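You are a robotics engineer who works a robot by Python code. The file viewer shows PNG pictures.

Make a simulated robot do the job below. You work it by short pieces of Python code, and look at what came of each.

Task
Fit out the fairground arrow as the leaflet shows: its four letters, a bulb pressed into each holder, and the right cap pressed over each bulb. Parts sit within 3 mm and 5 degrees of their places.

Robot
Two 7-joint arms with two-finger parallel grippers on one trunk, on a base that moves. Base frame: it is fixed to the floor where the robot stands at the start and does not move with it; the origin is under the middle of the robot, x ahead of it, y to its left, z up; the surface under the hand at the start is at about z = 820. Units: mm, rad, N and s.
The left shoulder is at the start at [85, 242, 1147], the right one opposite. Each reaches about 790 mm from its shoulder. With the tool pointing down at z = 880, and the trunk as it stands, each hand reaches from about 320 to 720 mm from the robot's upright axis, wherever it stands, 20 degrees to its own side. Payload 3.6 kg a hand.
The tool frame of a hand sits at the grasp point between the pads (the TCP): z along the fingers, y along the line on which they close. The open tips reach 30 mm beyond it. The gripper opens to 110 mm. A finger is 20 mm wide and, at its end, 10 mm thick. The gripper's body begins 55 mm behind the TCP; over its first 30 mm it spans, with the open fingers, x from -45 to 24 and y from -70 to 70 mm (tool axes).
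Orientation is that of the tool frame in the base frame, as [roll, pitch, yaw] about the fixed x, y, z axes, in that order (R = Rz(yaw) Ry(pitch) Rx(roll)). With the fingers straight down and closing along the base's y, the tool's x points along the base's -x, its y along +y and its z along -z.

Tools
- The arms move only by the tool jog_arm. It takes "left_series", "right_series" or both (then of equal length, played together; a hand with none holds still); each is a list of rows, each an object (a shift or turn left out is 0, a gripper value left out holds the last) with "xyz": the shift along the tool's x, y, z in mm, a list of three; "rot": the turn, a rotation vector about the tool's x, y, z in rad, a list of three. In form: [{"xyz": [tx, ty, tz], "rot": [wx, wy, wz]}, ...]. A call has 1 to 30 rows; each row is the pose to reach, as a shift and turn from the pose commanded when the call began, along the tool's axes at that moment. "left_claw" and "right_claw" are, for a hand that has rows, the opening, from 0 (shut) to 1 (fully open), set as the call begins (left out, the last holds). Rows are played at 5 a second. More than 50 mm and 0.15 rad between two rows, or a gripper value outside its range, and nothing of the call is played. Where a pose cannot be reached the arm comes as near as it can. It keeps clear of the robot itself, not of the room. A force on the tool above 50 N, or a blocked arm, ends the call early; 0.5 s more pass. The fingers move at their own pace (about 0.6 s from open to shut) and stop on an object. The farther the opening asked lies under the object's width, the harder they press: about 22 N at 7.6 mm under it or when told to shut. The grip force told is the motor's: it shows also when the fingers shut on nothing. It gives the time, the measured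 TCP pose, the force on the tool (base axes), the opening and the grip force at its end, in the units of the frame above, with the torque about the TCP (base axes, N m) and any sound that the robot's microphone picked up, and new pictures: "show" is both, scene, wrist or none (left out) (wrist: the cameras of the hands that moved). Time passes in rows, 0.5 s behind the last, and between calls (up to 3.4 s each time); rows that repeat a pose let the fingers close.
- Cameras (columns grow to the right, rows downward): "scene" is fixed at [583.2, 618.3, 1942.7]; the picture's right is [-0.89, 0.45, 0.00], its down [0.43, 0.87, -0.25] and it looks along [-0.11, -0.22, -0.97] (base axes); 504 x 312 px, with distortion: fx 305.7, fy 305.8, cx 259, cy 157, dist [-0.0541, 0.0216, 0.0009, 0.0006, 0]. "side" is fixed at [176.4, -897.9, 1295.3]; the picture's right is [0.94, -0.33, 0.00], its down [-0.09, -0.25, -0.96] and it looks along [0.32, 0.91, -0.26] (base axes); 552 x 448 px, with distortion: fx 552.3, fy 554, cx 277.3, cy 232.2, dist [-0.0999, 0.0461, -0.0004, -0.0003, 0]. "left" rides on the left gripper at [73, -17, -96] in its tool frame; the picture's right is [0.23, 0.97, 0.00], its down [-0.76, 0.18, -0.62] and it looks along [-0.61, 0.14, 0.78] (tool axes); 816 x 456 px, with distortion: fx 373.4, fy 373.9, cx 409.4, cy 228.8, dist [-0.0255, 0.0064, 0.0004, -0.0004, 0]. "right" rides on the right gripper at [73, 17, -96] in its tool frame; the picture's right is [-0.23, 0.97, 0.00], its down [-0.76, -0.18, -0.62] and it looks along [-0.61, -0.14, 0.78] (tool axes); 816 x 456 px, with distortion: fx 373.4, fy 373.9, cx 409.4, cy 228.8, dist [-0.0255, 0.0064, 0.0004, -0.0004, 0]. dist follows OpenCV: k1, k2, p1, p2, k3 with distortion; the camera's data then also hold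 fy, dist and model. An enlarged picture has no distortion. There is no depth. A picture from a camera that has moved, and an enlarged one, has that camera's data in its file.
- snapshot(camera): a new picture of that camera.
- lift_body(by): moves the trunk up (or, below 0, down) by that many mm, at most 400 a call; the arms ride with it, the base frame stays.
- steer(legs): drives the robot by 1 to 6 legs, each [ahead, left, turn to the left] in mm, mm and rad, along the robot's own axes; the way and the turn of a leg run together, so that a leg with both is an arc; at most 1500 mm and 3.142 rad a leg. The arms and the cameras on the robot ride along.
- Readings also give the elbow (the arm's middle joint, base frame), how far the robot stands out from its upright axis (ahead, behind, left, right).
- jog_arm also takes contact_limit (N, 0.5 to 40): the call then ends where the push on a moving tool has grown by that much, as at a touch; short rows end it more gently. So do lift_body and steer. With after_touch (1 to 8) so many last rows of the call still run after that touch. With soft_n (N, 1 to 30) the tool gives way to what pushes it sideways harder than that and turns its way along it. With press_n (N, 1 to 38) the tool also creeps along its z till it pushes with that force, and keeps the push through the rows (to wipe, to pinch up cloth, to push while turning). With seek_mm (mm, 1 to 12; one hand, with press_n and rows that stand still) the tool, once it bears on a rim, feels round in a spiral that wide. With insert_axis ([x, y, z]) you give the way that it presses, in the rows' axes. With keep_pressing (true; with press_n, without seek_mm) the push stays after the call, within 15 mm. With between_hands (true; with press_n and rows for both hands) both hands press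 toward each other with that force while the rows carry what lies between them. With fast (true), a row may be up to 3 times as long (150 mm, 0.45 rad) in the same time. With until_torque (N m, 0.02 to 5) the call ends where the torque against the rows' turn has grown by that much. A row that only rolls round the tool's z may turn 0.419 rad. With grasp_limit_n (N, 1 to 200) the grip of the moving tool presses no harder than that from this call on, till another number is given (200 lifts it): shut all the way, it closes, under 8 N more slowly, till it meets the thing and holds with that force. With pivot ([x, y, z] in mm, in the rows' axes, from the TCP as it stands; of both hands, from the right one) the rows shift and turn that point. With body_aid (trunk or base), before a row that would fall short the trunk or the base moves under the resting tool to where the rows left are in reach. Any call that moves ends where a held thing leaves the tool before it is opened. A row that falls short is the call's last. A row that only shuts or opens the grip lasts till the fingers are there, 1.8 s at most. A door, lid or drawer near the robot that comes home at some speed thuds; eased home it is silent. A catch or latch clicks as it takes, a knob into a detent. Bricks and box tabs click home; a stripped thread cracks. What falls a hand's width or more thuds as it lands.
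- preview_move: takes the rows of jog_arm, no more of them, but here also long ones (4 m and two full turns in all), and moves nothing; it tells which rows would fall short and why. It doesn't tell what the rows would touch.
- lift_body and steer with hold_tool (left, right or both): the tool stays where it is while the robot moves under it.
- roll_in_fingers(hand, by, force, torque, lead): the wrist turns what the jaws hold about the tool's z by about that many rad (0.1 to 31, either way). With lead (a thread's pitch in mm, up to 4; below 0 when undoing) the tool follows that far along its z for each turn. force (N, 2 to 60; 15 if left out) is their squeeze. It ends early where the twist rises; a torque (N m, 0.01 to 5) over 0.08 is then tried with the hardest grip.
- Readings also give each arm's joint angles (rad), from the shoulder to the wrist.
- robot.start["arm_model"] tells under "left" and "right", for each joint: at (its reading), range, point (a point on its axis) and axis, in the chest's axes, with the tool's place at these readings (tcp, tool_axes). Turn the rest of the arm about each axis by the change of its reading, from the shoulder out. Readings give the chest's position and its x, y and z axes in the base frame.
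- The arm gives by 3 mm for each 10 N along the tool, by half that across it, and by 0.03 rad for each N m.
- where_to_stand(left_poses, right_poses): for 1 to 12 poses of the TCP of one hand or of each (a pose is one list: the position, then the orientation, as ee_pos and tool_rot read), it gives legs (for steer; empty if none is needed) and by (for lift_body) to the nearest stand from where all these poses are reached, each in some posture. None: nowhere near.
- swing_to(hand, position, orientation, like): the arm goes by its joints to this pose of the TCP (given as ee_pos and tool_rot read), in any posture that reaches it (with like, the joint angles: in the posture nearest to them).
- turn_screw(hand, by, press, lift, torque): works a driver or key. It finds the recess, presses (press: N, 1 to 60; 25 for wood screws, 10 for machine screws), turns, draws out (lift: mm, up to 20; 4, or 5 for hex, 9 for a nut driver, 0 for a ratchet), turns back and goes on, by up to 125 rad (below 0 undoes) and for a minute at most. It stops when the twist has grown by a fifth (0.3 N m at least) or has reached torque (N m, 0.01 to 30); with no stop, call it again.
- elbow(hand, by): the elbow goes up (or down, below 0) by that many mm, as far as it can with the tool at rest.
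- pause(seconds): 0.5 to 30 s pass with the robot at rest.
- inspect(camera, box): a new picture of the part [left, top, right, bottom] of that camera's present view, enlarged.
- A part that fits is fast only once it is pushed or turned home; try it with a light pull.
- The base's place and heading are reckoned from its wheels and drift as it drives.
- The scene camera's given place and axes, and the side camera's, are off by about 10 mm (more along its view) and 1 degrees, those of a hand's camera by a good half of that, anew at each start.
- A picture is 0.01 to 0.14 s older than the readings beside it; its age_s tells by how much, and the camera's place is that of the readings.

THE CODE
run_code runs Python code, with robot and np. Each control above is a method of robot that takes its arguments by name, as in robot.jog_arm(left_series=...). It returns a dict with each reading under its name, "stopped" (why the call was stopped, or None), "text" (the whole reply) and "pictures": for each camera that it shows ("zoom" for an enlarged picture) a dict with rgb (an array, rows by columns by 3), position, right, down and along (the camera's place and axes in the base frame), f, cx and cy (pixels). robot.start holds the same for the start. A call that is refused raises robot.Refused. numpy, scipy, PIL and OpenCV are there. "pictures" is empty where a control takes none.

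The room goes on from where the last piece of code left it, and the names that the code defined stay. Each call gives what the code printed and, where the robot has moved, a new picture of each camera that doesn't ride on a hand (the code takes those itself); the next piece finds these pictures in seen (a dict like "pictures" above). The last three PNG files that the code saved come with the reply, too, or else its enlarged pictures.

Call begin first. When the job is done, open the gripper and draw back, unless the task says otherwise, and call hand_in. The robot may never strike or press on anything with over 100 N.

Request:
begin()

```text
The code runs in /workdir/runs/start0.
clock: 0.0
left_ee_pos: [304.8, 400.5, 1147.4]
left_tool_rot: [3.14, 0.003, -3.141]
left_wrist_force: [-0.2, 0.7, -0.7]
left_wrist_torque: [0.01, 0.01, 0.0]
left_grip_width: 110.3
left_grip_force: 0.0
left_joint angles: [0.625, 2.267, -0.147, 2.176, 2.861, -1.817, 0.939]
left_elbow: [28.5, 484.4, 1337.0]
right_ee_pos: [450.6, 60.7, 1151.3]
right_tool_rot: [-3.141, -0.001, 3.142]
right_wrist_force: [0.7, 0.0, -0.1]
right_wrist_torque: [0.01, 0.02, -0.01]
right_grip_width: 110.0
right_grip_force: 0.0
right_joint angles: [2.292, -0.009, -1.635, 1.306, -1.707, 2.023, -2.499]
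right_elbow: [356.1, -208.9, 1303.1]
trunk travel left (down, up): [-264.0, 499.0]
robot x, y, heading: [1.6, 0.6, 0.001]
stands out: [509.0, 277.0, 560.0, 295.0]
chest position: [65.4, 0.1, 1150.8]
chest axes: [[0.9833, 0.0, -0.1823], [0.0, 1.0, -0.0002], [0.1823, 0.0002, 0.9832]]
at 0 s; pictures: scene, side
```

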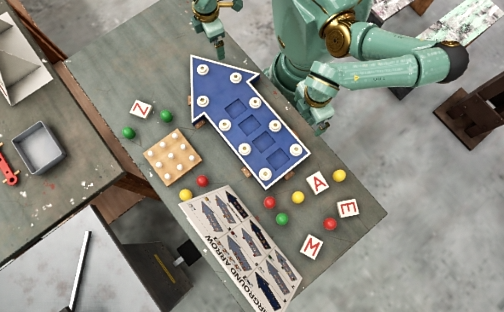

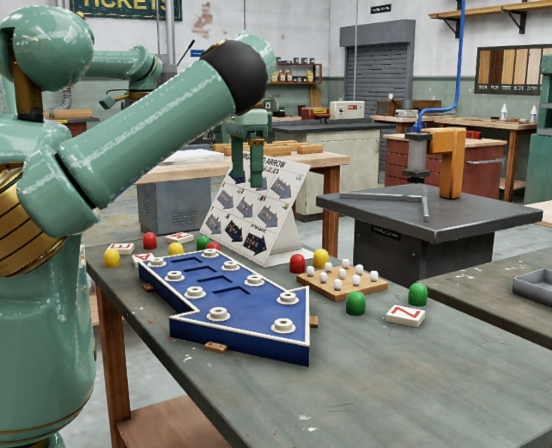

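```python
from PIL import Image
import cv2, json
print(robot.start.keys())
print(robot.start['arm_model'])
def save(p,name,scale=1):
    im=Image.fromarray(p['rgb'])
    if scale!=1: im=im.resize((int(im.width*scale),int(im.height*scale)),Image.LANCZOS)
    im.save(name)
r=robot.inspect(camera='scene',box=[170,170,320,312]); print(r['text']); z=r['pictures']['zoom']; print(z.keys(), z['rgb'].shape); save(z,'a.png')
r=robot.inspect(camera='side',box=[190,145,320,275]); save(r['pictures']['zoom'],'b.png')
r=robot.inspect(camera='scene',box=[110,40,370,270]); save(r['pictures']['zoom'],'c.png')
```

```text
dict_keys(['stopped', 'text', 'clock', 'left_ee_pos', 'left_tool_rot', 'left_wrist_force', 'left_wrist_torque', 'left_grip_width', 'left_grip_force', 'left_joint angles', 'left_elbow', 'right_ee_pos', 'right_tool_rot', 'right_wrist_force', 'right_wrist_torque', 'right_grip_width', 'right_grip_force', 'right_joint angles', 'right_elbow', 'trunk travel left (down, up)', 'robot x, y, heading', 'stands out', 'chest position', 'chest axes', 'pictures', 'arm_model'])
{'left': {'at': [0.62396, 2.26736, -0.14713, 2.17608, 2.8599, -1.81602, 0.93846], 'range': [[-1.15192, 2.96706], [-0.40143, 2.56563], [-2.56563, 2.56563], [0.03491, 2.51327], [-2.86234, 2.86234], [-2.86234, 2.86234], [-3.00197, 3.00197]], 'point': [[19.4, 173.4, 0.2], [19.4, 241.5, 0.2], [-15.7, 313.3, 49.0], [-72.3, 483.5, 176.9], [18.6, 470.4, 207.1], [200.2, 400.0, 227.5], [210.4, 400.2, 173.5]], 'axis': [[0.0, -1.0, -0.0002], [0.8113, -0.0001, 0.5847], [0.3751, -0.7669, -0.5206], [0.3247, 0.6348, -0.7011], [-0.9274, 0.3591, -0.1044], [-0.7786, -0.5131, 0.3612], [-0.1849, -0.0023, 0.9828]], 'slides': [False, False, False, False, False, False, False], 'tcp': [235.3, 400.5, 40.8], 'tool_axes': [[-0.9828, -0.0001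, -0.1849], [-0.0006, 1.0, 0.0022], [0.1849, 0.0023, -0.9828]]}, 'right': {'at': [2.29214, -0.00803, -1.63572, 1.30481, -1.70711, 2.02231, -2.49931], 'range': [[-1.15192, 2.96706], [-0.40143, 2.56563], [-2.56563, 2.56563], [0.03491, 2.51327], [-2.86234, 2.86234], [-2.86234, 2.86234], [-3.00197, 3.00197]], 'point': [[19.4, -173.9, 0.2], [19.4, -242.0, 0.1], [89.7, -241.2, 62.0], [254.7, -210.4, 204.7], [297.0, -128.9, 234.9], [342.6, 60.1, 258.7], [352.6, 60.1, 204.7]], 'axis': [[0.0, -1.0, -0.0002], [0.6607, 0.0002, -0.7506], [0.7506, 0.008, 0.6607], [-0.6597, 0.0648, 0.7487], [0.2328, 0.9649, 0.1217], [-0.419, 0.6934, -0.5862], [0.1823, 0.0002, -0.9833]], 'slides': [False, False, False, False, False, False, False], 'tcp': [377.2, 60.1, 71.9], 'tool_axes': [[-0.9833, -0.0001, -0.1823], [-0.0001, 1.0, 0.0002], [0.1823, 0.0002, -0.9833]]}}
2.17 times; it has an f, cx and cy of its own
dict_keys(['position', 'right', 'down', 'along', 'f', 'cx', 'cy', 'age_s', 'rgb']) (313, 504, 3)
at 0 s; pictures: a.png, b.png, c.png
```

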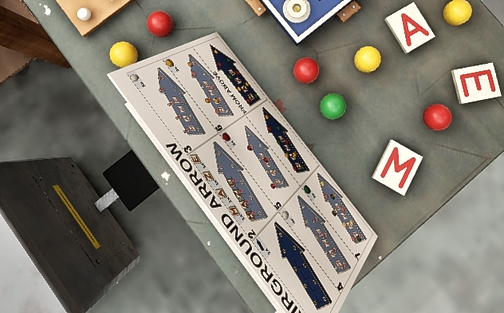

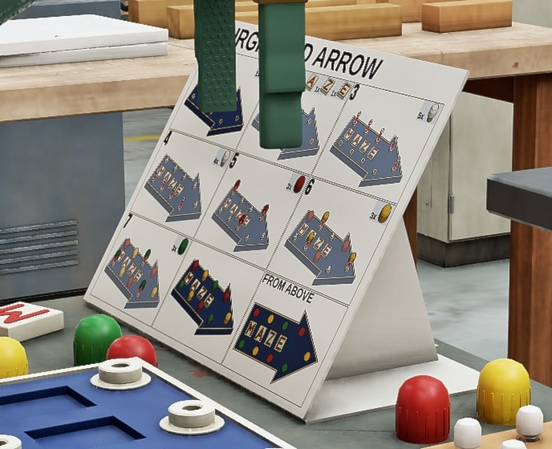

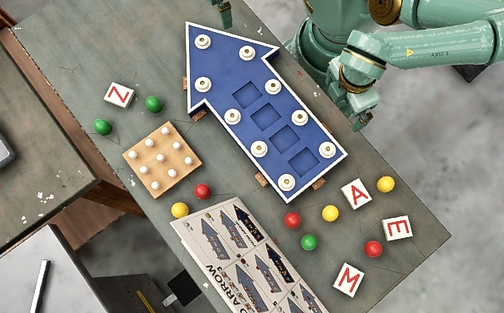

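```python
r=robot.snapshot(camera='left'); print(r['text']); pl=r['pictures']['left']; save(pl,'a.png')
print({k:v for k,v in pl.items() if k!='rgb'})
r=robot.snapshot(camera='right'); pr=r['pictures']['right']; save(pr,'b.png')
print({k:v for k,v in pr.items() if k!='rgb'})
r=robot.inspect(camera='side',box=[238,205,280,245]); save(r['pictures']['zoom'],'c.png')
```

```text
taken
{'position': array([ 232.5,  383.3, 1243.8]), 'right': array([-2.274e-01,  9.738e-01,  1.000e-04]), 'down': array([0.7599, 0.1774, 0.6254]), 'along': array([ 0.609 ,  0.1423, -0.7803]), 'f': 373.4, 'cx': 409.4, 'cy': 228.8, 'fy': 373.9, 'dist': array([-0.0255,  0.0064,  0.0004, -0.0004,  0.    ]), 'model': 'radial', 'age_s': 0.031}
{'position': array([ 377.1,   78.4, 1246.6]), 'right': array([ 0.2278,  0.9737, -0.0016]), 'down': array([ 0.7615, -0.1771,  0.6235]), 'along': array([ 0.6069, -0.1434, -0.7818]), 'f': 373.4, 'cx': 409.4, 'cy': 228.8, 'fy': 373.9, 'dist': array([-0.0255,  0.0064,  0.0004, -0.0004,  0.    ]), 'model': 'radial', 'age_s': 0.046}
at 0 s; pictures: a.png, b.png, c.png
```

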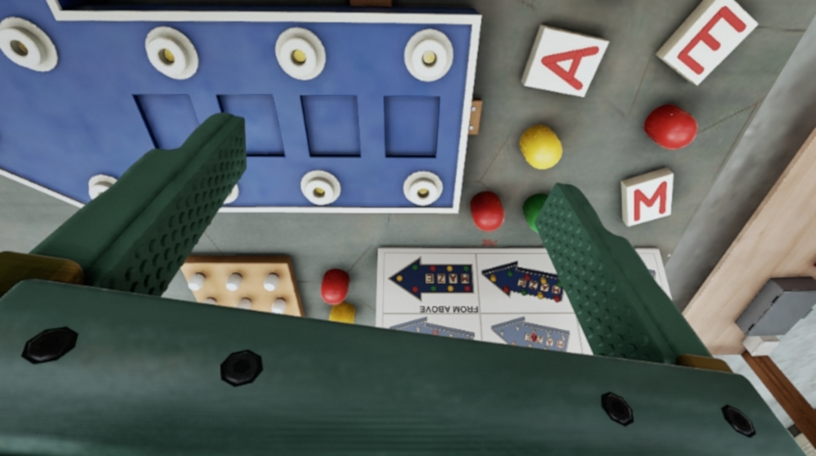

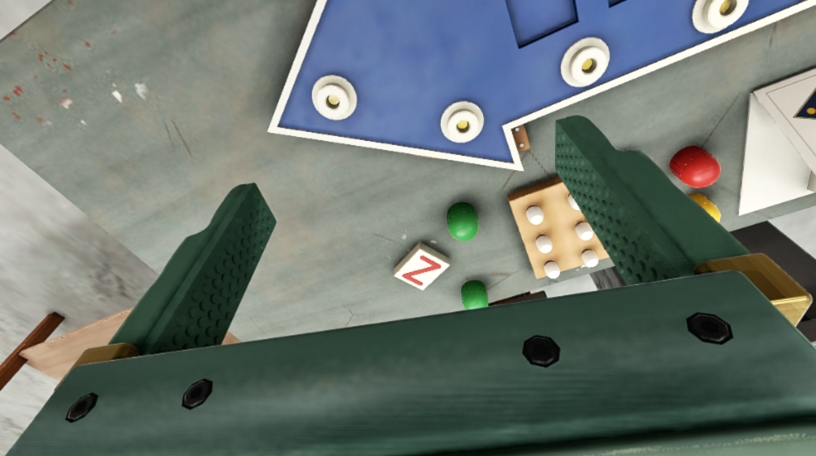

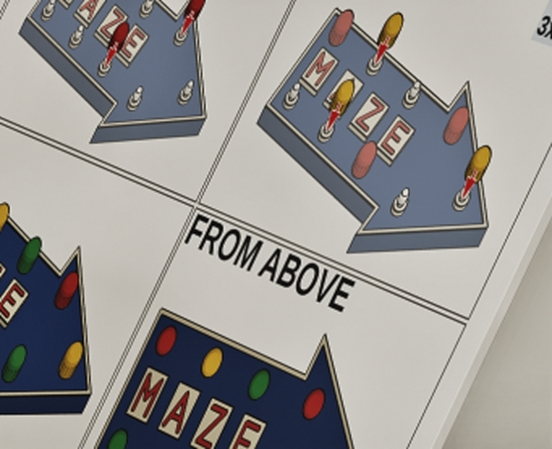

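```python
r=robot.inspect(camera='side',box=[225,218,285,266]); save(r['pictures']['zoom'],'a.png',1.6)
r=robot.inspect(camera='side',box=[205,158,305,238]); save(r['pictures']['zoom'],'b.png',1.6)
r=robot.inspect(camera='left',box=[370,240,570,360]); z=r['pictures']['zoom']; Image.fromarray(z['rgb'][::-1,::-1]).save('c.png')
```

```text
at 0 s; pictures: a.png, b.png, c.png
```

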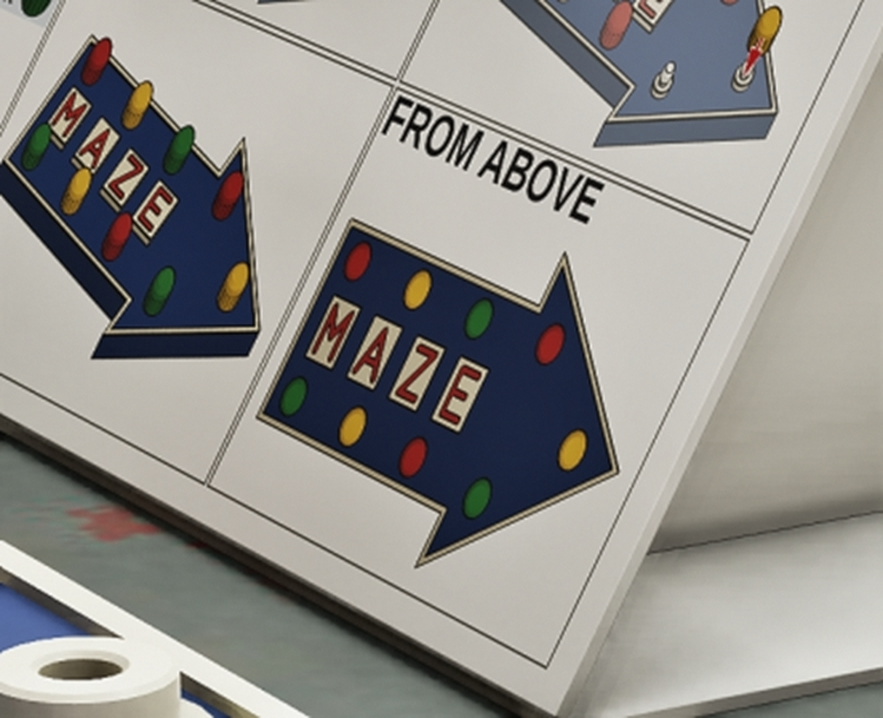

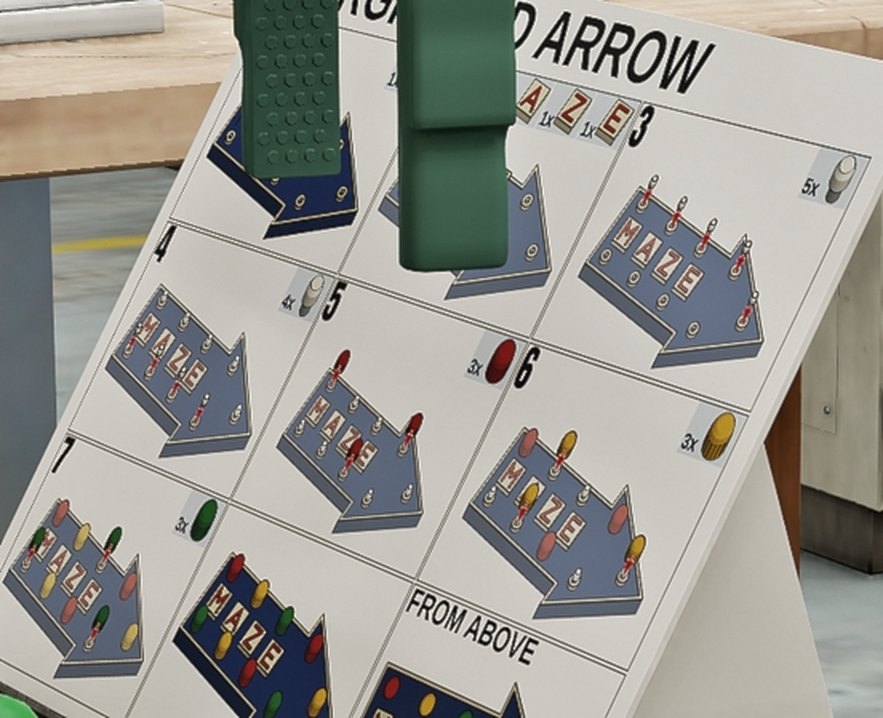

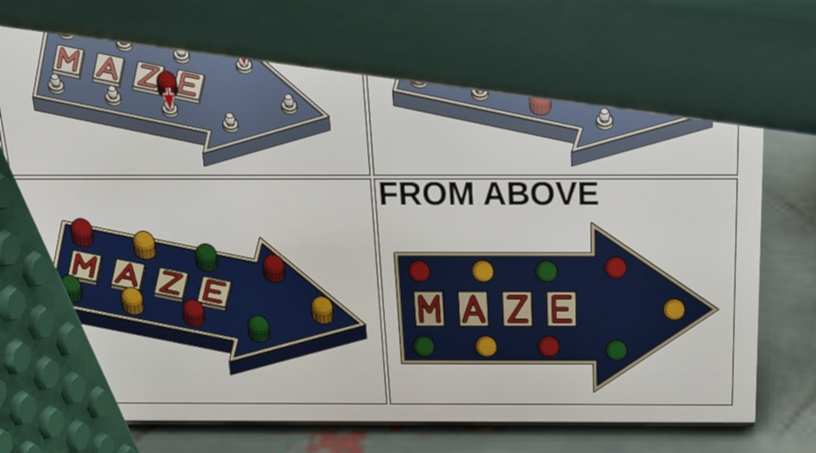

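```python
from scipy.spatial.transform import Rotation as Rot
import pickle, time
np.set_printoptions(precision=2,suppress=True,linewidth=150)
def Kd(p):
    K=np.array([[p['f'],0,p['cx']],[0,p.get('fy',p['f']),p['cy']],[0,0,1.]])
    d=np.array(p.get('dist',np.zeros(5)),float)
    return K,d
def camR(p):
    R=np.array([p['right'],p['down'],p['along']],float).T
    u,s,vt=np.linalg.svd(R); return u@vt
def ray(p,uv):
    K,d=Kd(p)
    n=cv2.undistortPoints(np.array(uv,float).reshape(-1,1,2),K,d).reshape(-1,2)
    v=np.c_[n,np.ones(len(n))]@camR(p).T
    return v/np.linalg.norm(v,axis=1)[:,None]
def onz(p,uv,z):
    v=ray(p,uv); o=np.array(p['position'],float)
    return (o+v*((z-o[2])/v[:,2])[:,None]).squeeze()
def proj(p,X):
    K,d=Kd(p); X=np.array(X,float).reshape(-1,3)
    Xc=(X-np.array(p['position']))@camR(p)
    return cv2.projectPoints(Xc,np.zeros(3),np.zeros(3),K,d)[0].reshape(-1,2).squeeze()
def tri(obs):
    A=np.zeros((3,3));b=np.zeros(3)
    for p,uv in obs:
        v=ray(p,uv)[0];M=np.eye(3)-np.outer(v,v);A+=M;b+=M@np.array(p['position'])
    X=np.linalg.solve(A,b)
    return X,[np.round(proj(p,X)-uv,1) for p,uv in obs]
sc=robot.start['pictures']['scene']; sd=robot.start['pictures']['side']
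print(tri([(pr,(334,97)),(sc,(202.5,69.5)),(sd,(283,323))]))
print(tri([(pr,(462,122)),(sc,(202.5,101)),(sd,(288,295))]))
print(tri([(pl,(428,54)),(sc,(296,150))]))
print(tri([(pl,(423,187)),(sc,(266,174))]))
print('A',tri([(pl,(566,60)),(sc,(317,183))]))
print('Z',tri([(pr,(421,267)),(sc,(140,109)),(sd,(406,313))]))
for n,uv in dict(A=(317,183),E=(348,208),M=(311,246),Z=(140,109),y1=(339,176),y2=(298,197),y3=(185,195),r1=(269,202),r2=(330,224),r3=(202,181),g1=(282,219),g2=(166,116),g3=(128,132),tray=(171,156)).items():
    print(n,onz(sc,uv,835))
for uv in [(191,54),(259,74),(251,83),(310,151),(265,189),(204,114),(193,122)]: print(onz(sc,uv,860))
```

```text
(array([493.11, -31.73, 871.79]), [array([-3.3,  8.2]), array([2.7, 0.8]), array([1.2, 0.1])])
(array([547.82,  90.95, 873.13]), [array([-3.7,  7.3]), array([2.5, 0.7]), array([ 0.8, -0.1])])
(array([322.63, 416.3 , 857.26]), [array([-6.7,  2.5]), array([1.6, 0.9])])
(array([464.3 , 448.05, 866.6 ]), [array([-5. ,  1.2]), array([1.3, 1. ])])
A (array([303.69, 557.5 , 836.5 ]), [array([-9.6,  5.9]), array([2.8, 0.5])])
Z (array([777.55,  -2.21, 838.9 ]), [array([-2.9,  4.2]), array([3.4, 1.4]), array([ 3.1, -0.7])])
A [311.63 551.22 835.  ]
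E [255.9  681.24 835.  ]
M [439.02 736.45 835.  ]
Z [788.44 -16.05 835.  ]
y1 [226.03 565.12 835.  ]
y2 [398.32 564.94 835.  ]
y3 [762.08 374.57 835.  ]
r1 [500.4  533.76 835.  ]
r2 [342.1  700.86 835.  ]
r3 [685.44 355.3  835.  ]
g1 [486.5  608.27 835.  ]
g2 [707.38  58.26 835.  ]
g3 [864.56  52.22 835.  ]
tray [751.4  216.09 835.  ]
[ 513.34 -132.51  860.  ]
[309.07  72.17 860.  ]
[354.59  93.22 860.  ]
[282.61 437.45 860.  ]
[494.   488.26 860.  ]
[571.6  129.24 860.  ]
[621.98 140.01 860.  ]
at 0 s; pictures: none, as the robot has not moved
```

```python
for uv in [(387,213),(300,118),(222,20),(290,312),(65,62),(150,190)]: print(uv,onz(sc,uv,820))
def down(yaw): # yaw = heading of camera look direction (0 => looks along +x)
    return Rot.from_euler('xyz',[np.pi,0,np.pi+yaw]).as_matrix()
def pose6(p,R): return list(map(float,p))+list(map(float,Rot.from_matrix(R).as_euler('xyz')))
y0=0.21
for hand,pts in [('left',[(312,551,845)]),('left',[(256,681,845)]),('left',[(439,736,845)]),('left',[(751,216,870)]),('left',[(790,216,870)]),('left',[(762,375,850)]),('left',[(493,-32,900)]),('right',[(788,-16,845)]),('right',[(865,52,850)]),('right',[(790,216,870)]),('right',[(440,200,880)]),('right',[(322,416,900)])]:
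    try:
        r=robot.where_to_stand(**{hand+'_poses':[pose6(p,down(y0)) for p in pts]}); print(hand,pts,r['text'])
    except Exception as e: print(hand,pts,e)
```

```text
(387, 213) [132.49 762.86 820.  ]
(300, 118) [241.37 295.8  820.  ]
(222, 20) [ 324.62 -254.2   820.  ]
(290, 312) [605.24 896.42 820.  ]
(65, 62) [1002.17 -372.89  820.  ]
(150, 190) [874.41 295.79 820.  ]
left [(312, 551, 845)] legs: []
by: 0.0
left [(256, 681, 845)] legs: []
by: 0.0
left [(439, 736, 845)] legs: [[0.0, 150.0, 0.0]]
by: -100.0
left [(751, 216, 870)] legs: [[75.0, -75.0, 0.0], [0.0, 0.0, -0.524]]
by: -100.0
left [(790, 216, 870)] legs: [[75.0, -75.0, 0.0], [0.0, 0.0, -0.524]]
by: -100.0
left [(762, 375, 850)] legs: [[0.0, 225.0, 0.0], [0.0, 0.0, -1.047]]
by: -100.0
left [(493, -32, 900)] legs: [[0.0, -75.0, 0.0]]
by: 0.0
right [(788, -16, 845)] legs: [[75.0, -75.0, 0.0], [0.0, 0.0, 1.047]]
by: 0.0
right [(865, 52, 850)] legs: [[75.0, -75.0, 0.0], [0.0, 0.0, 1.047]]
by: -100.0
right [(790, 216, 870)] legs: [[75.0, -75.0, 0.0], [0.0, 0.0, 1.571]]
by: -100.0
right [(440, 200, 880)] legs: [[0.0, 75.0, 0.0]]
by: -100.0
right [(322, 416, 900)] legs: [[0.0, 225.0, 0.0]]
by: -100.0
at 0 s; pictures: scene, side
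```

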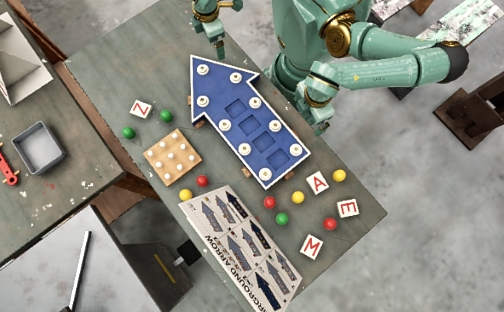

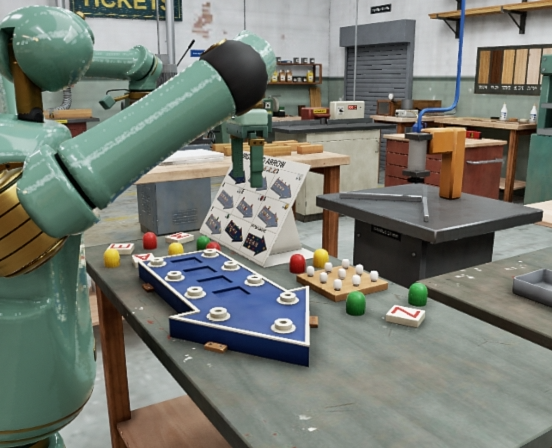

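```python
S={}
def upd(r):
    for k,v in r.items():
        if k not in('pictures',): S[k]=v
    return r
upd(robot.start)
def P(h): return np.array(S[h+'_ee_pos'],float)
def RR(h): return Rot.from_euler('xyz',S[h+'_tool_rot']).as_matrix()
def rows_to(p0,R0,p,R,step=40,rstep=0.12,nmin=1):
    d=R0.T@(np.array(p,float)-p0); w=Rot.from_matrix(R0.T@R).as_rotvec()
    n=int(max(nmin,np.ceil(np.linalg.norm(d)/step),np.ceil(np.linalg.norm(w)/rstep)))
    return [dict(xyz=[float(x) for x in d*i/n],rot=[float(x) for x in w*i/n]) for i in range(1,n+1)]
def stat(h):
    return f"{h} p={P(h)} rot={np.round(S[h+'_tool_rot'],3).tolist()} F={S[h+'_wrist_force']} w={S[h+'_grip_width']} gf={S[h+'_grip_force']} stop={S.get('stopped')}"
def jog(h,rows,claw=None,**kw):
    a={h+'_series':rows}
    if claw is not None: a[h+'_claw']=float(claw)
    r=robot.jog_arm(**a,**kw); upd(r); return r
def go(h,p,R=None,claw=None,step=40,rstep=0.12,hold=0,check=True,**kw):
    if R is None: R=RR(h)
    rows=rows_to(P(h),RR(h),p,R,step,rstep)
    if len(rows)+hold>30:
        mid=rows[min(len(rows)//2,28)]
        go(h,P(h)+RR(h)@np.array(mid['xyz']),RR(h)@Rot.from_rotvec(mid['rot']).as_matrix(),claw,step,rstep,0,check,**kw)
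        return go(h,p,R,None,step,rstep,hold,check,**kw)
    r=jog(h,rows+[rows[-1]]*hold,claw,**kw)
    e=np.linalg.norm(P(h)-p)
    if check and (r['stopped'] or e>5):
        print(r['text']); raise RuntimeError(f'go off by {e:.1f} stopped={r["stopped"]}')
    return r
def snap(h):
    p=robot.snapshot(camera=h)['pictures'][h]; p['tp']=P(h); p['tR']=RR(h); p['hand']=h; return p
def prev(h,p,R=None):
    if R is None: R=RR(h)
    rows=rows_to(P(h),RR(h),p,R,step=60,rstep=0.2)
    return robot.preview_move(**{h+'_series':rows})['text']
print(prev('left',[400,330,1080],down(0.21)))
r=go('left',[400,330,1080],down(0.21),hold=1)
print(r['text'])
calL=[snap('left')]
save(calL[-1],'a.png')
p=calL[-1]
print(p['tR'].T@(p['position']-p['tp']), p['tR'].T@camR(p))
```

```text
every row is in reach
clock: 2.1
left_ee_pos: [402.6, 328.3, 1081.4]
left_tool_rot: [3.14, 0.004, -2.932]
left_wrist_force: [0.2, 0.0, -0.1]
left_wrist_torque: [0.0, -0.01, 0.01]
left_grip_width: 110.3
left_grip_force: 0.1
left_joint angles: [-0.037, 2.316, 0.281, 2.098, 2.632, -1.445, 1.227]
left_elbow: [159.2, 462.7, 1353.5]
right_ee_pos: [450.7, 60.6, 1151.1]
right_tool_rot: [-3.141, -0.003, 3.142]
right_wrist_force: [-0.4, 0.9, 0.1]
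right_wrist_torque: [0.01, -0.03, -0.05]
right_grip_width: 110.0
right_grip_force: 0.2
right_joint angles: [2.292, -0.009, -1.635, 1.306, -1.707, 2.023, -2.499]
right_elbow: [356.1, -208.9, 1303.1]
left joints allow a turn about the tool's z of: [4.887, -1.92]
trunk travel left (down, up): [-264.0, 499.0]
robot x, y, heading: [1.6, 0.6, 0.001]
stands out: [509.0, 277.0, 544.0, 295.0]
chest position: [65.6, 0.1, 1150.6]
chest axes: [[0.9832, -0.0001, -0.1826], [0.0, 1.0, -0.0002], [0.1826, 0.0001, 0.9832]]
[ 71.54 -17.37 -94.91] [[ 0.23 -0.76 -0.6 ]
 [ 0.97  0.18  0.14]
 [ 0.   -0.62  0.78]]
at 2 s; pictures: scene, side, a.png
```

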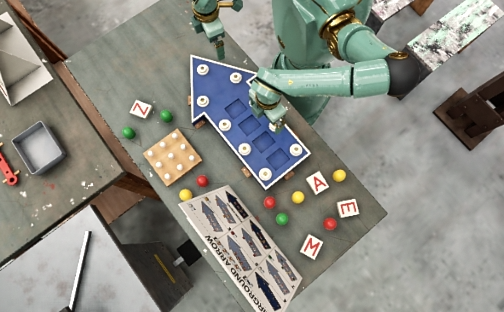

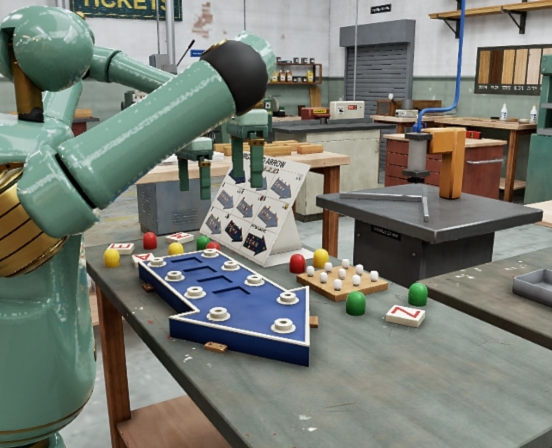

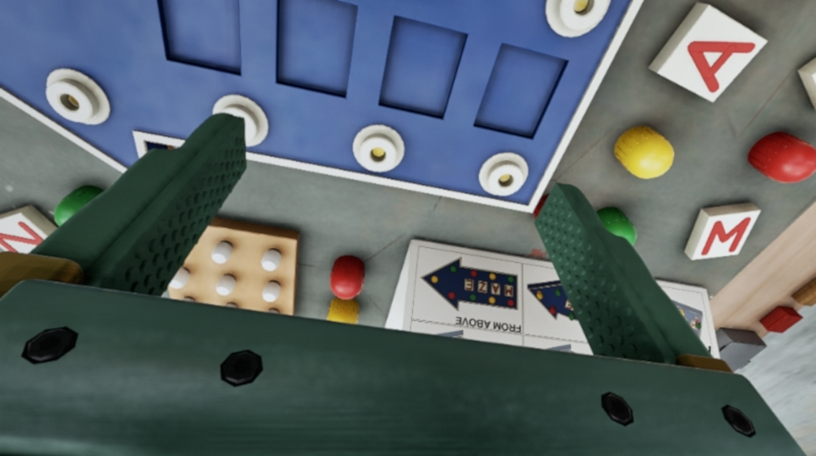

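```python
for i in range(3):
    r=upd(robot.pause(seconds=0.5)); print(S['clock'],stat('left'),S['left_joint angles'])
    p=snap('left'); print(p['position'],p['tR'].T@(p['position']-p['tp']))
print(robot.snapshot(camera='left').keys())
print(repr(p['position']),[repr(x) for x in p['along']],repr(S['left_ee_pos']))
```

```text
2.6 left p=[ 402.5  328.3 1081.4] rot=[3.14, 0.004, -2.932] F=[-0.1, 0.0, 0.4] w=110.3 gf=0.0 stop=None [-0.037, 2.318, 0.281, 2.098, 2.632, -1.445, 1.227]
[ 335.8  296.2 1176. ] [ 71.54 -17.37 -94.91]
3.1 left p=[ 402.5  328.3 1081.4] rot=[3.14, 0.004, -2.932] F=[-0.4, 0.7, 0.5] w=110.3 gf=0.2 stop=None [-0.037, 2.318, 0.281, 2.098, 2.632, -1.445, 1.227]
[ 335.8  296.2 1176. ] [ 71.54 -17.37 -94.91]
3.6 left p=[ 402.5  328.3 1081.4] rot=[3.14, 0.004, -2.932] F=[0.8, -1.0, -0.5] w=110.3 gf=0.0 stop=None [-0.037, 2.318, 0.281, 2.098, 2.632, -1.445, 1.227]
[ 335.8  296.2 1176. ] [ 71.54 -17.37 -94.91]
dict_keys(['stopped', 'text', 'taken', 'pictures'])
array([ 335.8,  296.2, 1176. ]) ['np.float64(0.5651)', 'np.float64(0.2643)', 'np.float64(-0.7815)'] [402.5, 328.3, 1081.4]
at 4 s; pictures: scene, side
```

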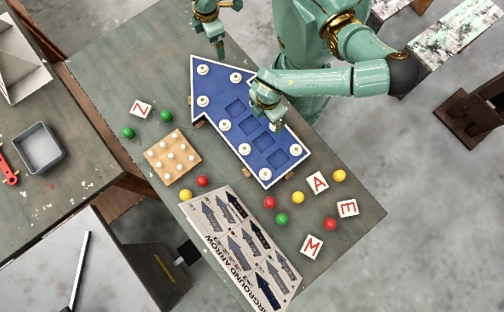

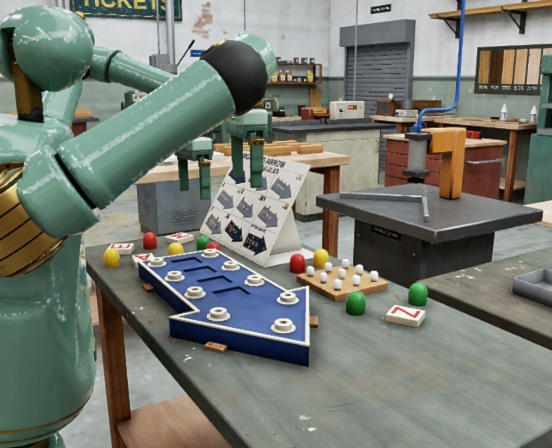

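```python
def zoom(h,uv,half=70):
    u,v=uv; W,H=(816,456) if h in('left','right') else ((504,312) if h=='scene' else (552,448))
    hv=half*H/W
    u=min(max(u,half),W-half); v=min(max(v,hv),H-hv)
    p=robot.inspect(camera=h,box=[int(round(u-half)),int(round(v-hv)),int(round(u+half)),int(round(v+hv))])['pictures']['zoom']
    if h in('left','right'): p['tp']=P(h); p['tR']=RR(h); p['hand']=h
    return p
z=zoom('left',(378,148)); save(z,'a.png'); print({k:v for k,v in z.items() if k!='rgb'})
z=zoom('side',(345,280),50); save(z,'b.png',1.6)
z=zoom('side',(285,315),46); save(z,'c.png',1.6)
```

```text
{'position': array([ 335.8,  296.2, 1176. ]), 'right': array([-0.42,  0.91, -0.  ]), 'down': array([0.71, 0.33, 0.62]), 'along': array([ 0.57,  0.26, -0.78]), 'f': 2155.7, 'cx': 590.1, 'cy': 693.7, 'age_s': 0.039, 'tp': array([ 402.5,  328.3, 1081.4]), 'tR': array([[-0.98, -0.21,  0.  ],
       [-0.21,  0.98,  0.  ],
       [-0.  ,  0.  , -1.  ]]), 'hand': 'left'}
at 4 s; pictures: a.png, b.png, c.png
```

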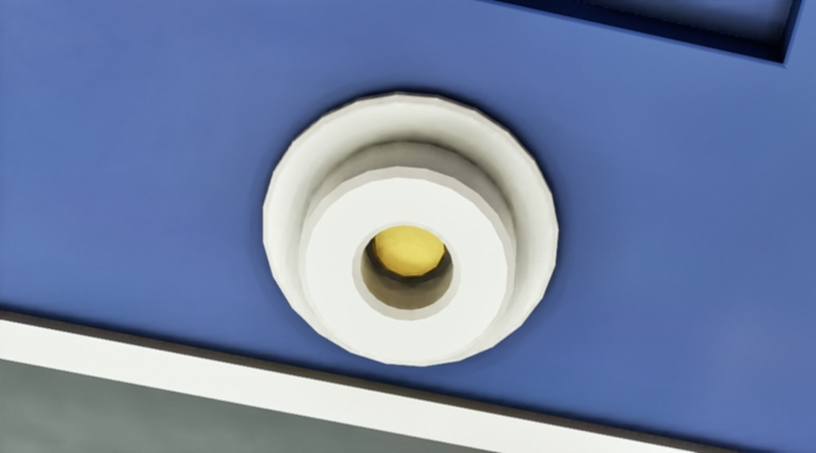

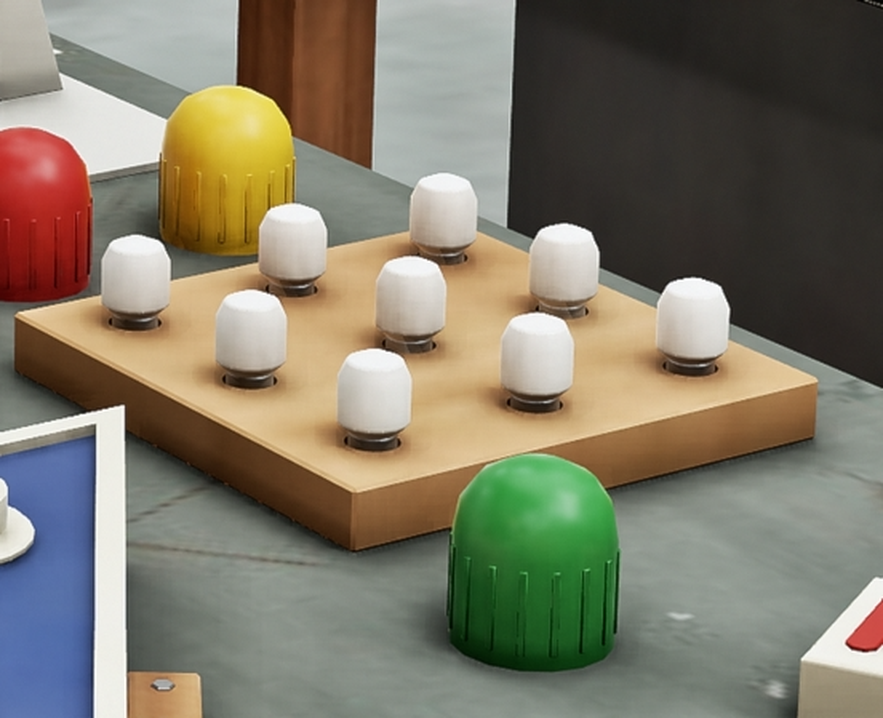

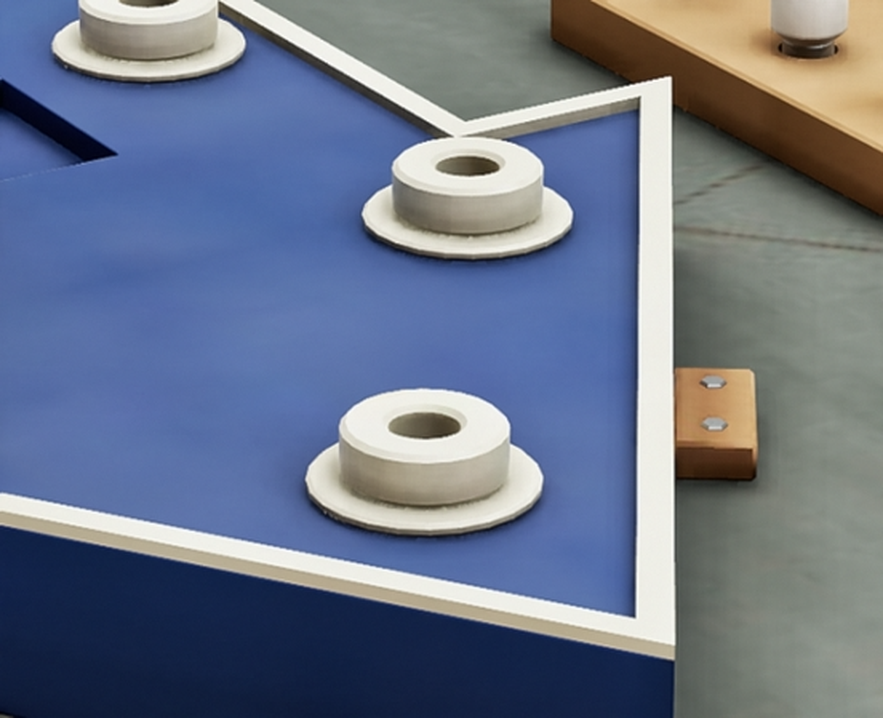

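```python
H0={}
for n,uv in dict(N1=(428,54),N2=(300,53),N3=(172,52),N4=(27,43),F1=(423,187),F2=(320,188),F3=(213,188),F4=(103,188)).items():
    H0[n]=onz(pl,uv,870)
H0['T']=np.array([490,-35,870.])
for n in H0: print(n,H0[n])
from scipy import ndimage as ndi
from scipy.optimize import least_squares
def circfit(xy):
    A=np.c_[2*xy,np.ones(len(xy))]; s=np.linalg.lstsq(A,(xy**2).sum(1),rcond=None)[0]
    c=s[:2]; r=np.sqrt(s[2]+c@c)
    f=lambda q: np.linalg.norm(xy-q[:2],axis=1)-q[2]
    o=least_squares(f,[*c,r],loss='soft_l1',f_scale=0.1)
    return o.x[:2],o.x[2],np.sqrt(np.mean(f(o.x)**2))
def find_bore(z,X,tol=16):
    im=z['rgb'].astype(float); b=cv2.GaussianBlur(im.min(2),(0,0),1.0)
    wl=np.percentile(b,97)
    m=b<wl*0.72
    lab,n=ndi.label(m); best=None
    for i in range(1,n+1):
        mk=lab==i
        if mk.sum()<600 or mk[0].any() or mk[-1].any() or mk[:,0].any() or mk[:,-1].any(): continue
        mk=ndi.binary_fill_holes(mk)
        c=max(cv2.findContours(mk.astype(np.uint8),cv2.RETR_EXTERNAL,cv2.CHAIN_APPROX_NONE)[0],key=len)[:,0].astype(float)
        W=onz(z,c,X[2]); cc,r,e=circfit(W[:,:2])
        if 4.5<r<9 and e<0.35 and np.linalg.norm(cc-X[:2])<tol:
            if best is None or e<best[2]: best=(np.r_[cc,X[2]],r,e,c)
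    return best
def holders_obs(h,Hs,full=None,tol=16):
    full=full or snap(h); out={}
    for n,X in Hs.items():
        if (X-full['position'])@full['along']<50: continue
        uv=proj(full,X)
        if not(20<uv[0]<796 and 15<uv[1]<340): continue
        z=zoom(h,uv,68); b=find_bore(z,X,tol)
        if b is None: continue
        v=camR(z).T@(b[0]-z['position'])
        out[n]=dict(n=v[:2]/v[2],X=b[0],r=b[1],e=b[2],ang=b[1]/v[2])
    return full,out
t=time.time()
full,o=holders_obs('left',H0); print(time.time()-t)
for n in o: print(n,o[n])
calL=[(full,o,list(S['left_joint angles']),S['chest position'],S['chest axes'])]
save(full,'a.png')
```

```text
N1 [316.06 420.78 870.  ]
N2 [342.22 303.76 870.  ]
N3 [367.8 186.  870. ]
N4 [389.15  54.11 870.  ]
F1 [459.22 452.74 870.  ]
F2 [488.15 334.59 870.  ]
F3 [516.8  210.44 870.  ]
F4 [546.52  80.8  870.  ]
T [490. -35. 870.]
7.620750188827515
F1 {'n': array([ 0.26, -0.13]), 'X': array([465.16, 457.73, 870.  ]), 'r': np.float64(7.248229861167756), 'e': np.float64(0.07724060372216718), 'ang': np.float64(0.0204205529035022)}
F2 {'n': array([-0.09, -0.2 ]), 'X': array([491.93, 337.28, 870.  ]), 'r': np.float64(7.331299835799618), 'e': np.float64(0.06959193587322432), 'ang': np.float64(0.021674947824894042)}
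F4 {'n': array([-0.93, -0.34]), 'X': array([555.92,  84.13, 870.  ]), 'r': np.float64(7.446047607586552), 'e': np.float64(0.06823704783659287), 'ang': np.float64(0.024215377746766895)}
at 4 s; pictures: a.png
```

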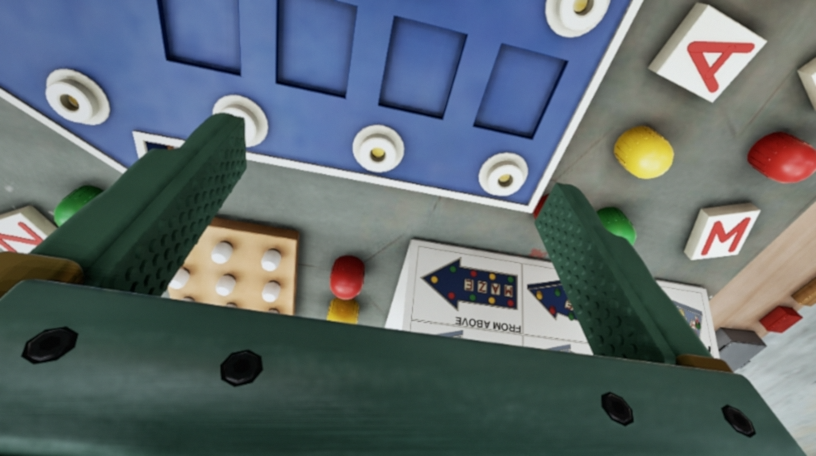

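```python
def Rt(yaw,pitch=0,roll=0): return down(yaw)@Rot.from_rotvec([roll,pitch,0]).as_matrix()
H0.update({n:o[n]['X'] for n in o})
def calpose(h,p,R,store):
    t=prev(h,p,R)
    if 'every row is in reach' not in t: print('skip',p,t[:200]); return
    go(h,p,R,hold=2)
    full,o=holders_obs(h,H0)
    store.append((full,o,list(S[h+'_joint angles']),S['chest position'],S['chest axes']))
    print(stat(h),list(o))
for p,R in [([350,330,1060],Rt(0.21,0.35)),([300,350,1010],Rt(0.0)),([380,400,1020],Rt(-0.8)),([420,420,1040],Rt(-1.5)),([400,380,1050],Rt(-0.6,0.3,0.25))]:
    calpose('left',p,R,calL)
save(calL[-1][0],'a.png');save(calL[-2][0],'b.png')
```

```text
skip [350, 330, 1060] left hand would fall short: row 2 (row 2: joint 5 at its end (1 is at the shoulder); short by 5.0 mm and 0.035 rad; another posture of the arm reaches the last pose; with body_aid the robot looks for 
left p=[ 299.7  351.7 1006.7] rot=[-3.138, -0.002, -3.141] F=[0.5, 0.3, 0.2] w=110.3 gf=0.0 stop=None ['N2', 'F1', 'F2', 'F3']
left p=[ 379.2  399.1 1022.4] rot=[3.141, -0.002, 2.34] F=[-0.1, 0.3, 0.1] w=110.3 gf=0.0 stop=None ['N2', 'F1', 'F2', 'F3']
left p=[ 418.5  420.1 1040.2] rot=[-3.14, -0.006, 1.644] F=[-0.1, -0.5, 0.0] w=110.3 gf=0.0 stop=None ['N2', 'N3', 'F2', 'F3']
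skip [400, 380, 1050] left hand would fall short: row 5 (row 5: joint 5 at its end (1 is at the shoulder); short by 4.0 mm and 0.07 rad; another posture of the arm reaches the last pose; with body_aid the robot looks for a
at 9 s; pictures: scene, side, a.png, b.png
```

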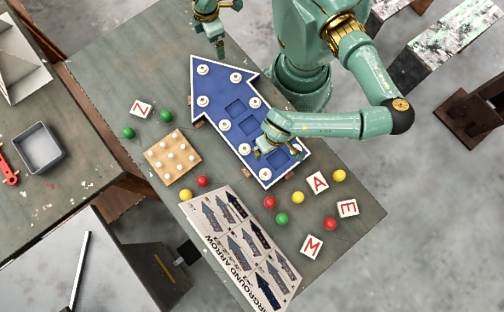

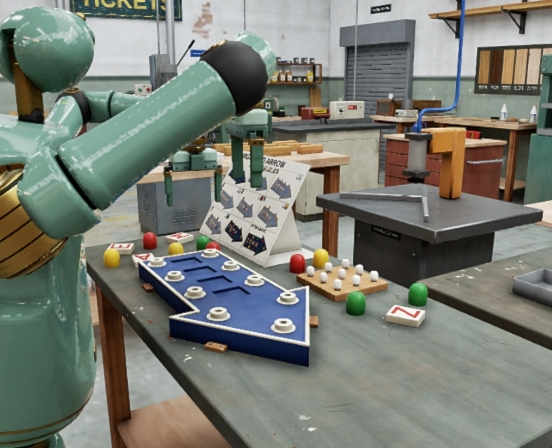

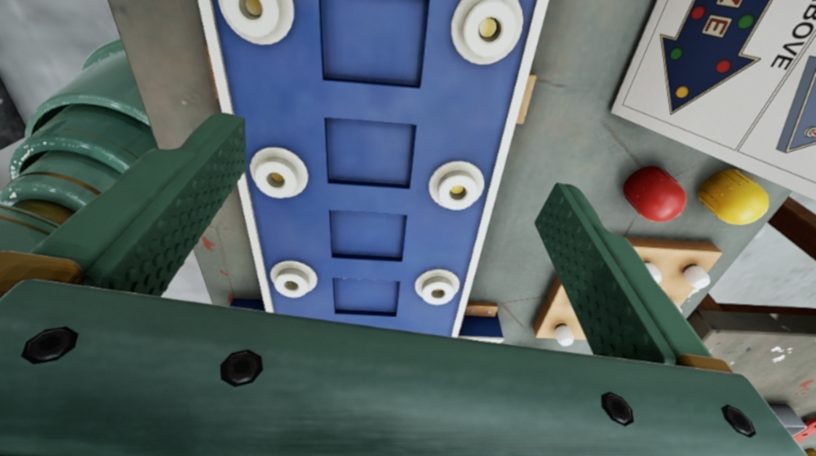

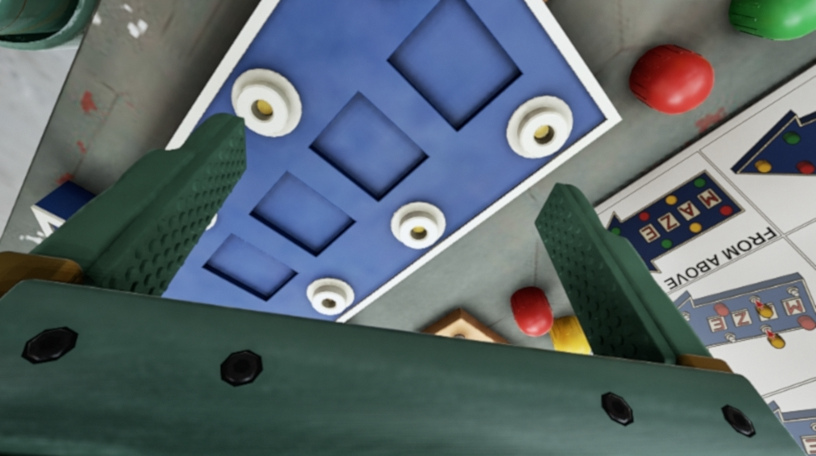

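```python
calR=[]
calpose('right',[451,61,1151],Rt(0),calR)
for p,R in [([380,60,1060],Rt(0.0)),([400,30,1010],Rt(0.6)),([450,20,1020],Rt(1.3)),([470,120,1030],Rt(-0.7)),([480,150,1040],Rt(-1.4)),([380,80,1060],Rt(0.2,0.35)),([400,40,1050],Rt(0.3,0.2,0.3)),([400,60,1050],Rt(0.3,0.2,-0.3)),([480,0,1000],Rt(2.0))]:
    calpose('right',p,R,calR)
save(calR[-1][0],'a.png');save(calR[-2][0],'b.png')
```

```text
right p=[ 451.    61.2 1151.8] rot=[-3.141, -0.003, 3.142] F=[-0.4, 0.8, -0.5] w=110.0 gf=0.1 stop=None ['F3', 'F4']
right p=[ 376.9   61.  1060.8] rot=[-3.14, 0.007, 3.141] F=[0.4, -0.4, 0.0] w=110.0 gf=0.0 stop=None ['N4', 'F2', 'F4', 'T']
right p=[ 400.4   27.8 1008.9] rot=[3.138, 0.0, -2.539] F=[1.0, 0.2, 0.0] w=110.0 gf=0.2 stop=None ['N3', 'N4', 'F4', 'T']
skip [450, 20, 1020] right hand would fall short: row 2, 3, 4 (row 2: joint 7 at its end (1 is at the shoulder); short by 3.0 mm and 0.052 rad; another posture of the arm reaches the last pose; with body_aid the robot loo
right p=[ 473.9  120.7 1031.6] rot=[-3.138, -0.004, 2.442] F=[-0.3, -0.2, -0.3] w=110.0 gf=0.0 stop=None ['N4', 'T']
right p=[ 478.3  150.9 1037.1] rot=[3.141, 0.002, 1.736] F=[0.0, -0.4, 0.2] w=110.0 gf=0.0 stop=None ['N4', 'T']
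right p=[ 380.7   78.7 1063.2] rot=[-3.141, -0.346, -2.941] F=[-0.2, 0.5, 0.2] w=110.0 gf=0.1 stop=None ['N2', 'N4', 'T']
right p=[ 401.1   41.9 1050.7] rot=[-2.839, -0.2, -2.872] F=[0.6, 0.2, -0.5] w=110.0 gf=0.0 stop=None ['N3', 'N4', 'F4', 'T']
right p=[ 398.1   58.4 1046.3] rot=[2.838, -0.196, -2.81] F=[0.0, 0.4, -0.6] w=110.0 gf=0.1 stop=None ['N1', 'N2', 'N3', 'N4', 'F1', 'F3', 'F4']
skip [480, 0, 1000] right hand would fall short: row 3, 4, 5, 6, 7, 8, 9 (row 3: joint 7 at its end (1 is at the shoulder); short by 11.0 mm and 0.157 rad; another posture of the arm reaches the last pose; with body_aid
at 24 s; pictures: scene, side, a.png, b.png
```

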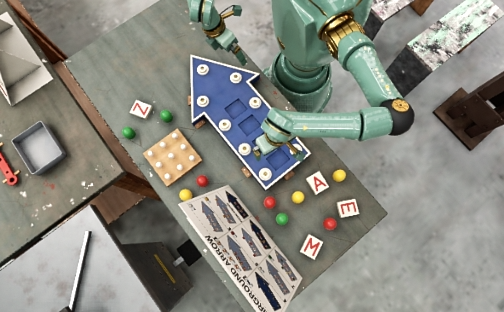

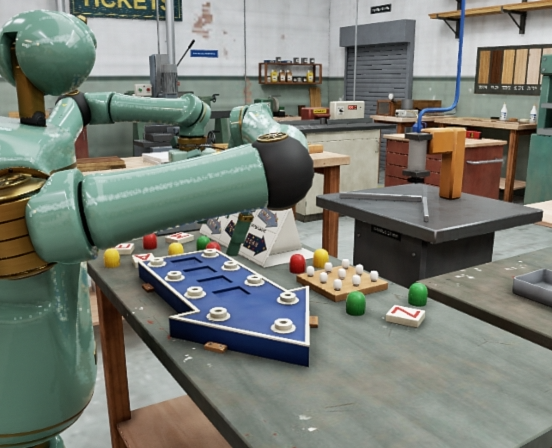

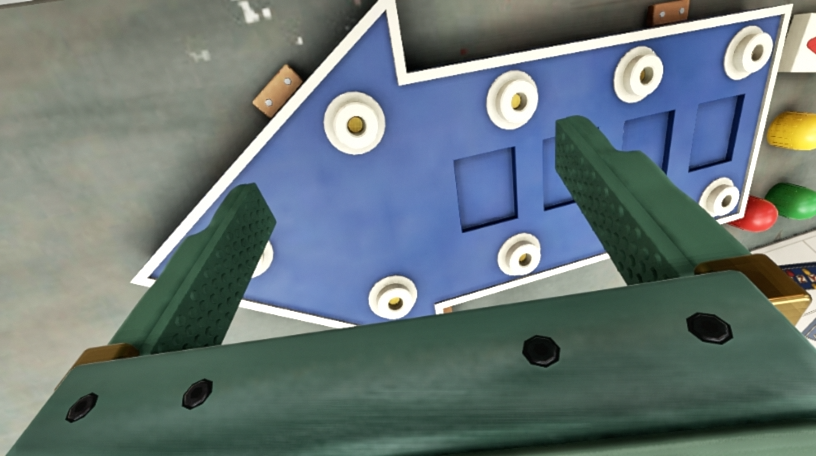

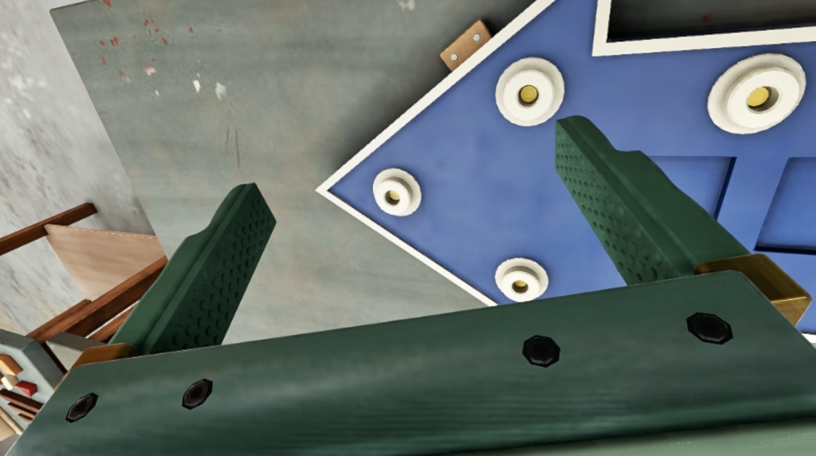

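```python
go('right',[400,-150,1100],Rt(0.2),hold=1)
go('right',[380,-300,1100],Rt(0.2),hold=1)
for p,R in [([420,300,1000],Rt(-1.4)),([480,250,1040],Rt(-2.2)),([400,250,1050],Rt(-0.5,0,0.3)),([420,250,1050],Rt(-0.2,0.3,-0.25)),([380,250,1000],Rt(0.2)),([430,200,1010],Rt(0.9)),([450,180,1030],Rt(1.5)),([400,200,1060],Rt(0.3,-0.2))]:
    calpose('left',p,R,calL)
pickle.dump((calL,calR),open('cal.pkl','wb'))
```

```text
clock: 27.2
left_ee_pos: [418.9, 420.1, 1039.7]
left_tool_rot: [-3.14, -0.006, 1.646]
left_wrist_force: [0.4, 0.9, -0.7]
left_wrist_torque: [0.01, 0.0, 0.03]
left_grip_width: 110.3
left_grip_force: 0.1
left_joint angles: [-0.162, 1.911, 0.424, 1.948, 2.456, -1.82, -0.428]
left_elbow: [152.0, 530.5, 1238.4]
right_ee_pos: [382.3, -288.8, 1101.3]
right_tool_rot: [-3.134, -0.002, -2.947]
right_wrist_force: [0.0, 0.2, -0.2]
right_wrist_torque: [-0.01, 0.03, 0.04]
right_grip_width: 110.0
right_grip_force: 0.1
right_joint angles: [2.946, 0.986, -2.445, 2.166, -1.545, 1.761, -3.007]
right_elbow: [179.1, -488.3, 1309.1]
right hand out of reach, approached as far as the arm can: row 4 (row 4: joint 1, 7 at its end (1 is at the shoulder); short by 10.0 mm and 0.0 rad)
right joints allow a turn about the tool's z of: [5.934, 0.0]
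trunk travel left (down, up): [-259.0, 504.0]
robot x, y, heading: [1.6, 0.6, 0.001]
stands out: [489.0, 277.0, 606.0, 568.0]
chest position: [68.8, 0.1, 1145.9]
chest axes: [[0.9822, -0.0002, -0.1878], [0.0002, 1.0, -0.0001], [0.1878, 0.0001, 0.9822]]
Traceback (most recent call last):
  File "code12", line 3, in <module>
    go('right',[380,-300,1100],Rt(0.2),hold=1)
    ~~^^^^^^^^^^^^^^^^^^^^^^^^^^^^^^^^^^^^^^^^
  File "code6", line 30, in go
    print(r['text']); raise RuntimeError(f'go off by {e:.1f} stopped={r["stopped"]}')
                      ^^^^^^^^^^^^^^^^^^^^^^^^^^^^^^^^^^^^^^^^^^^^^^^^^^^^^^^^^^^^^^^
RuntimeError: go off by 11.5 stopped=None
at 27 s; pictures: scene, side
```

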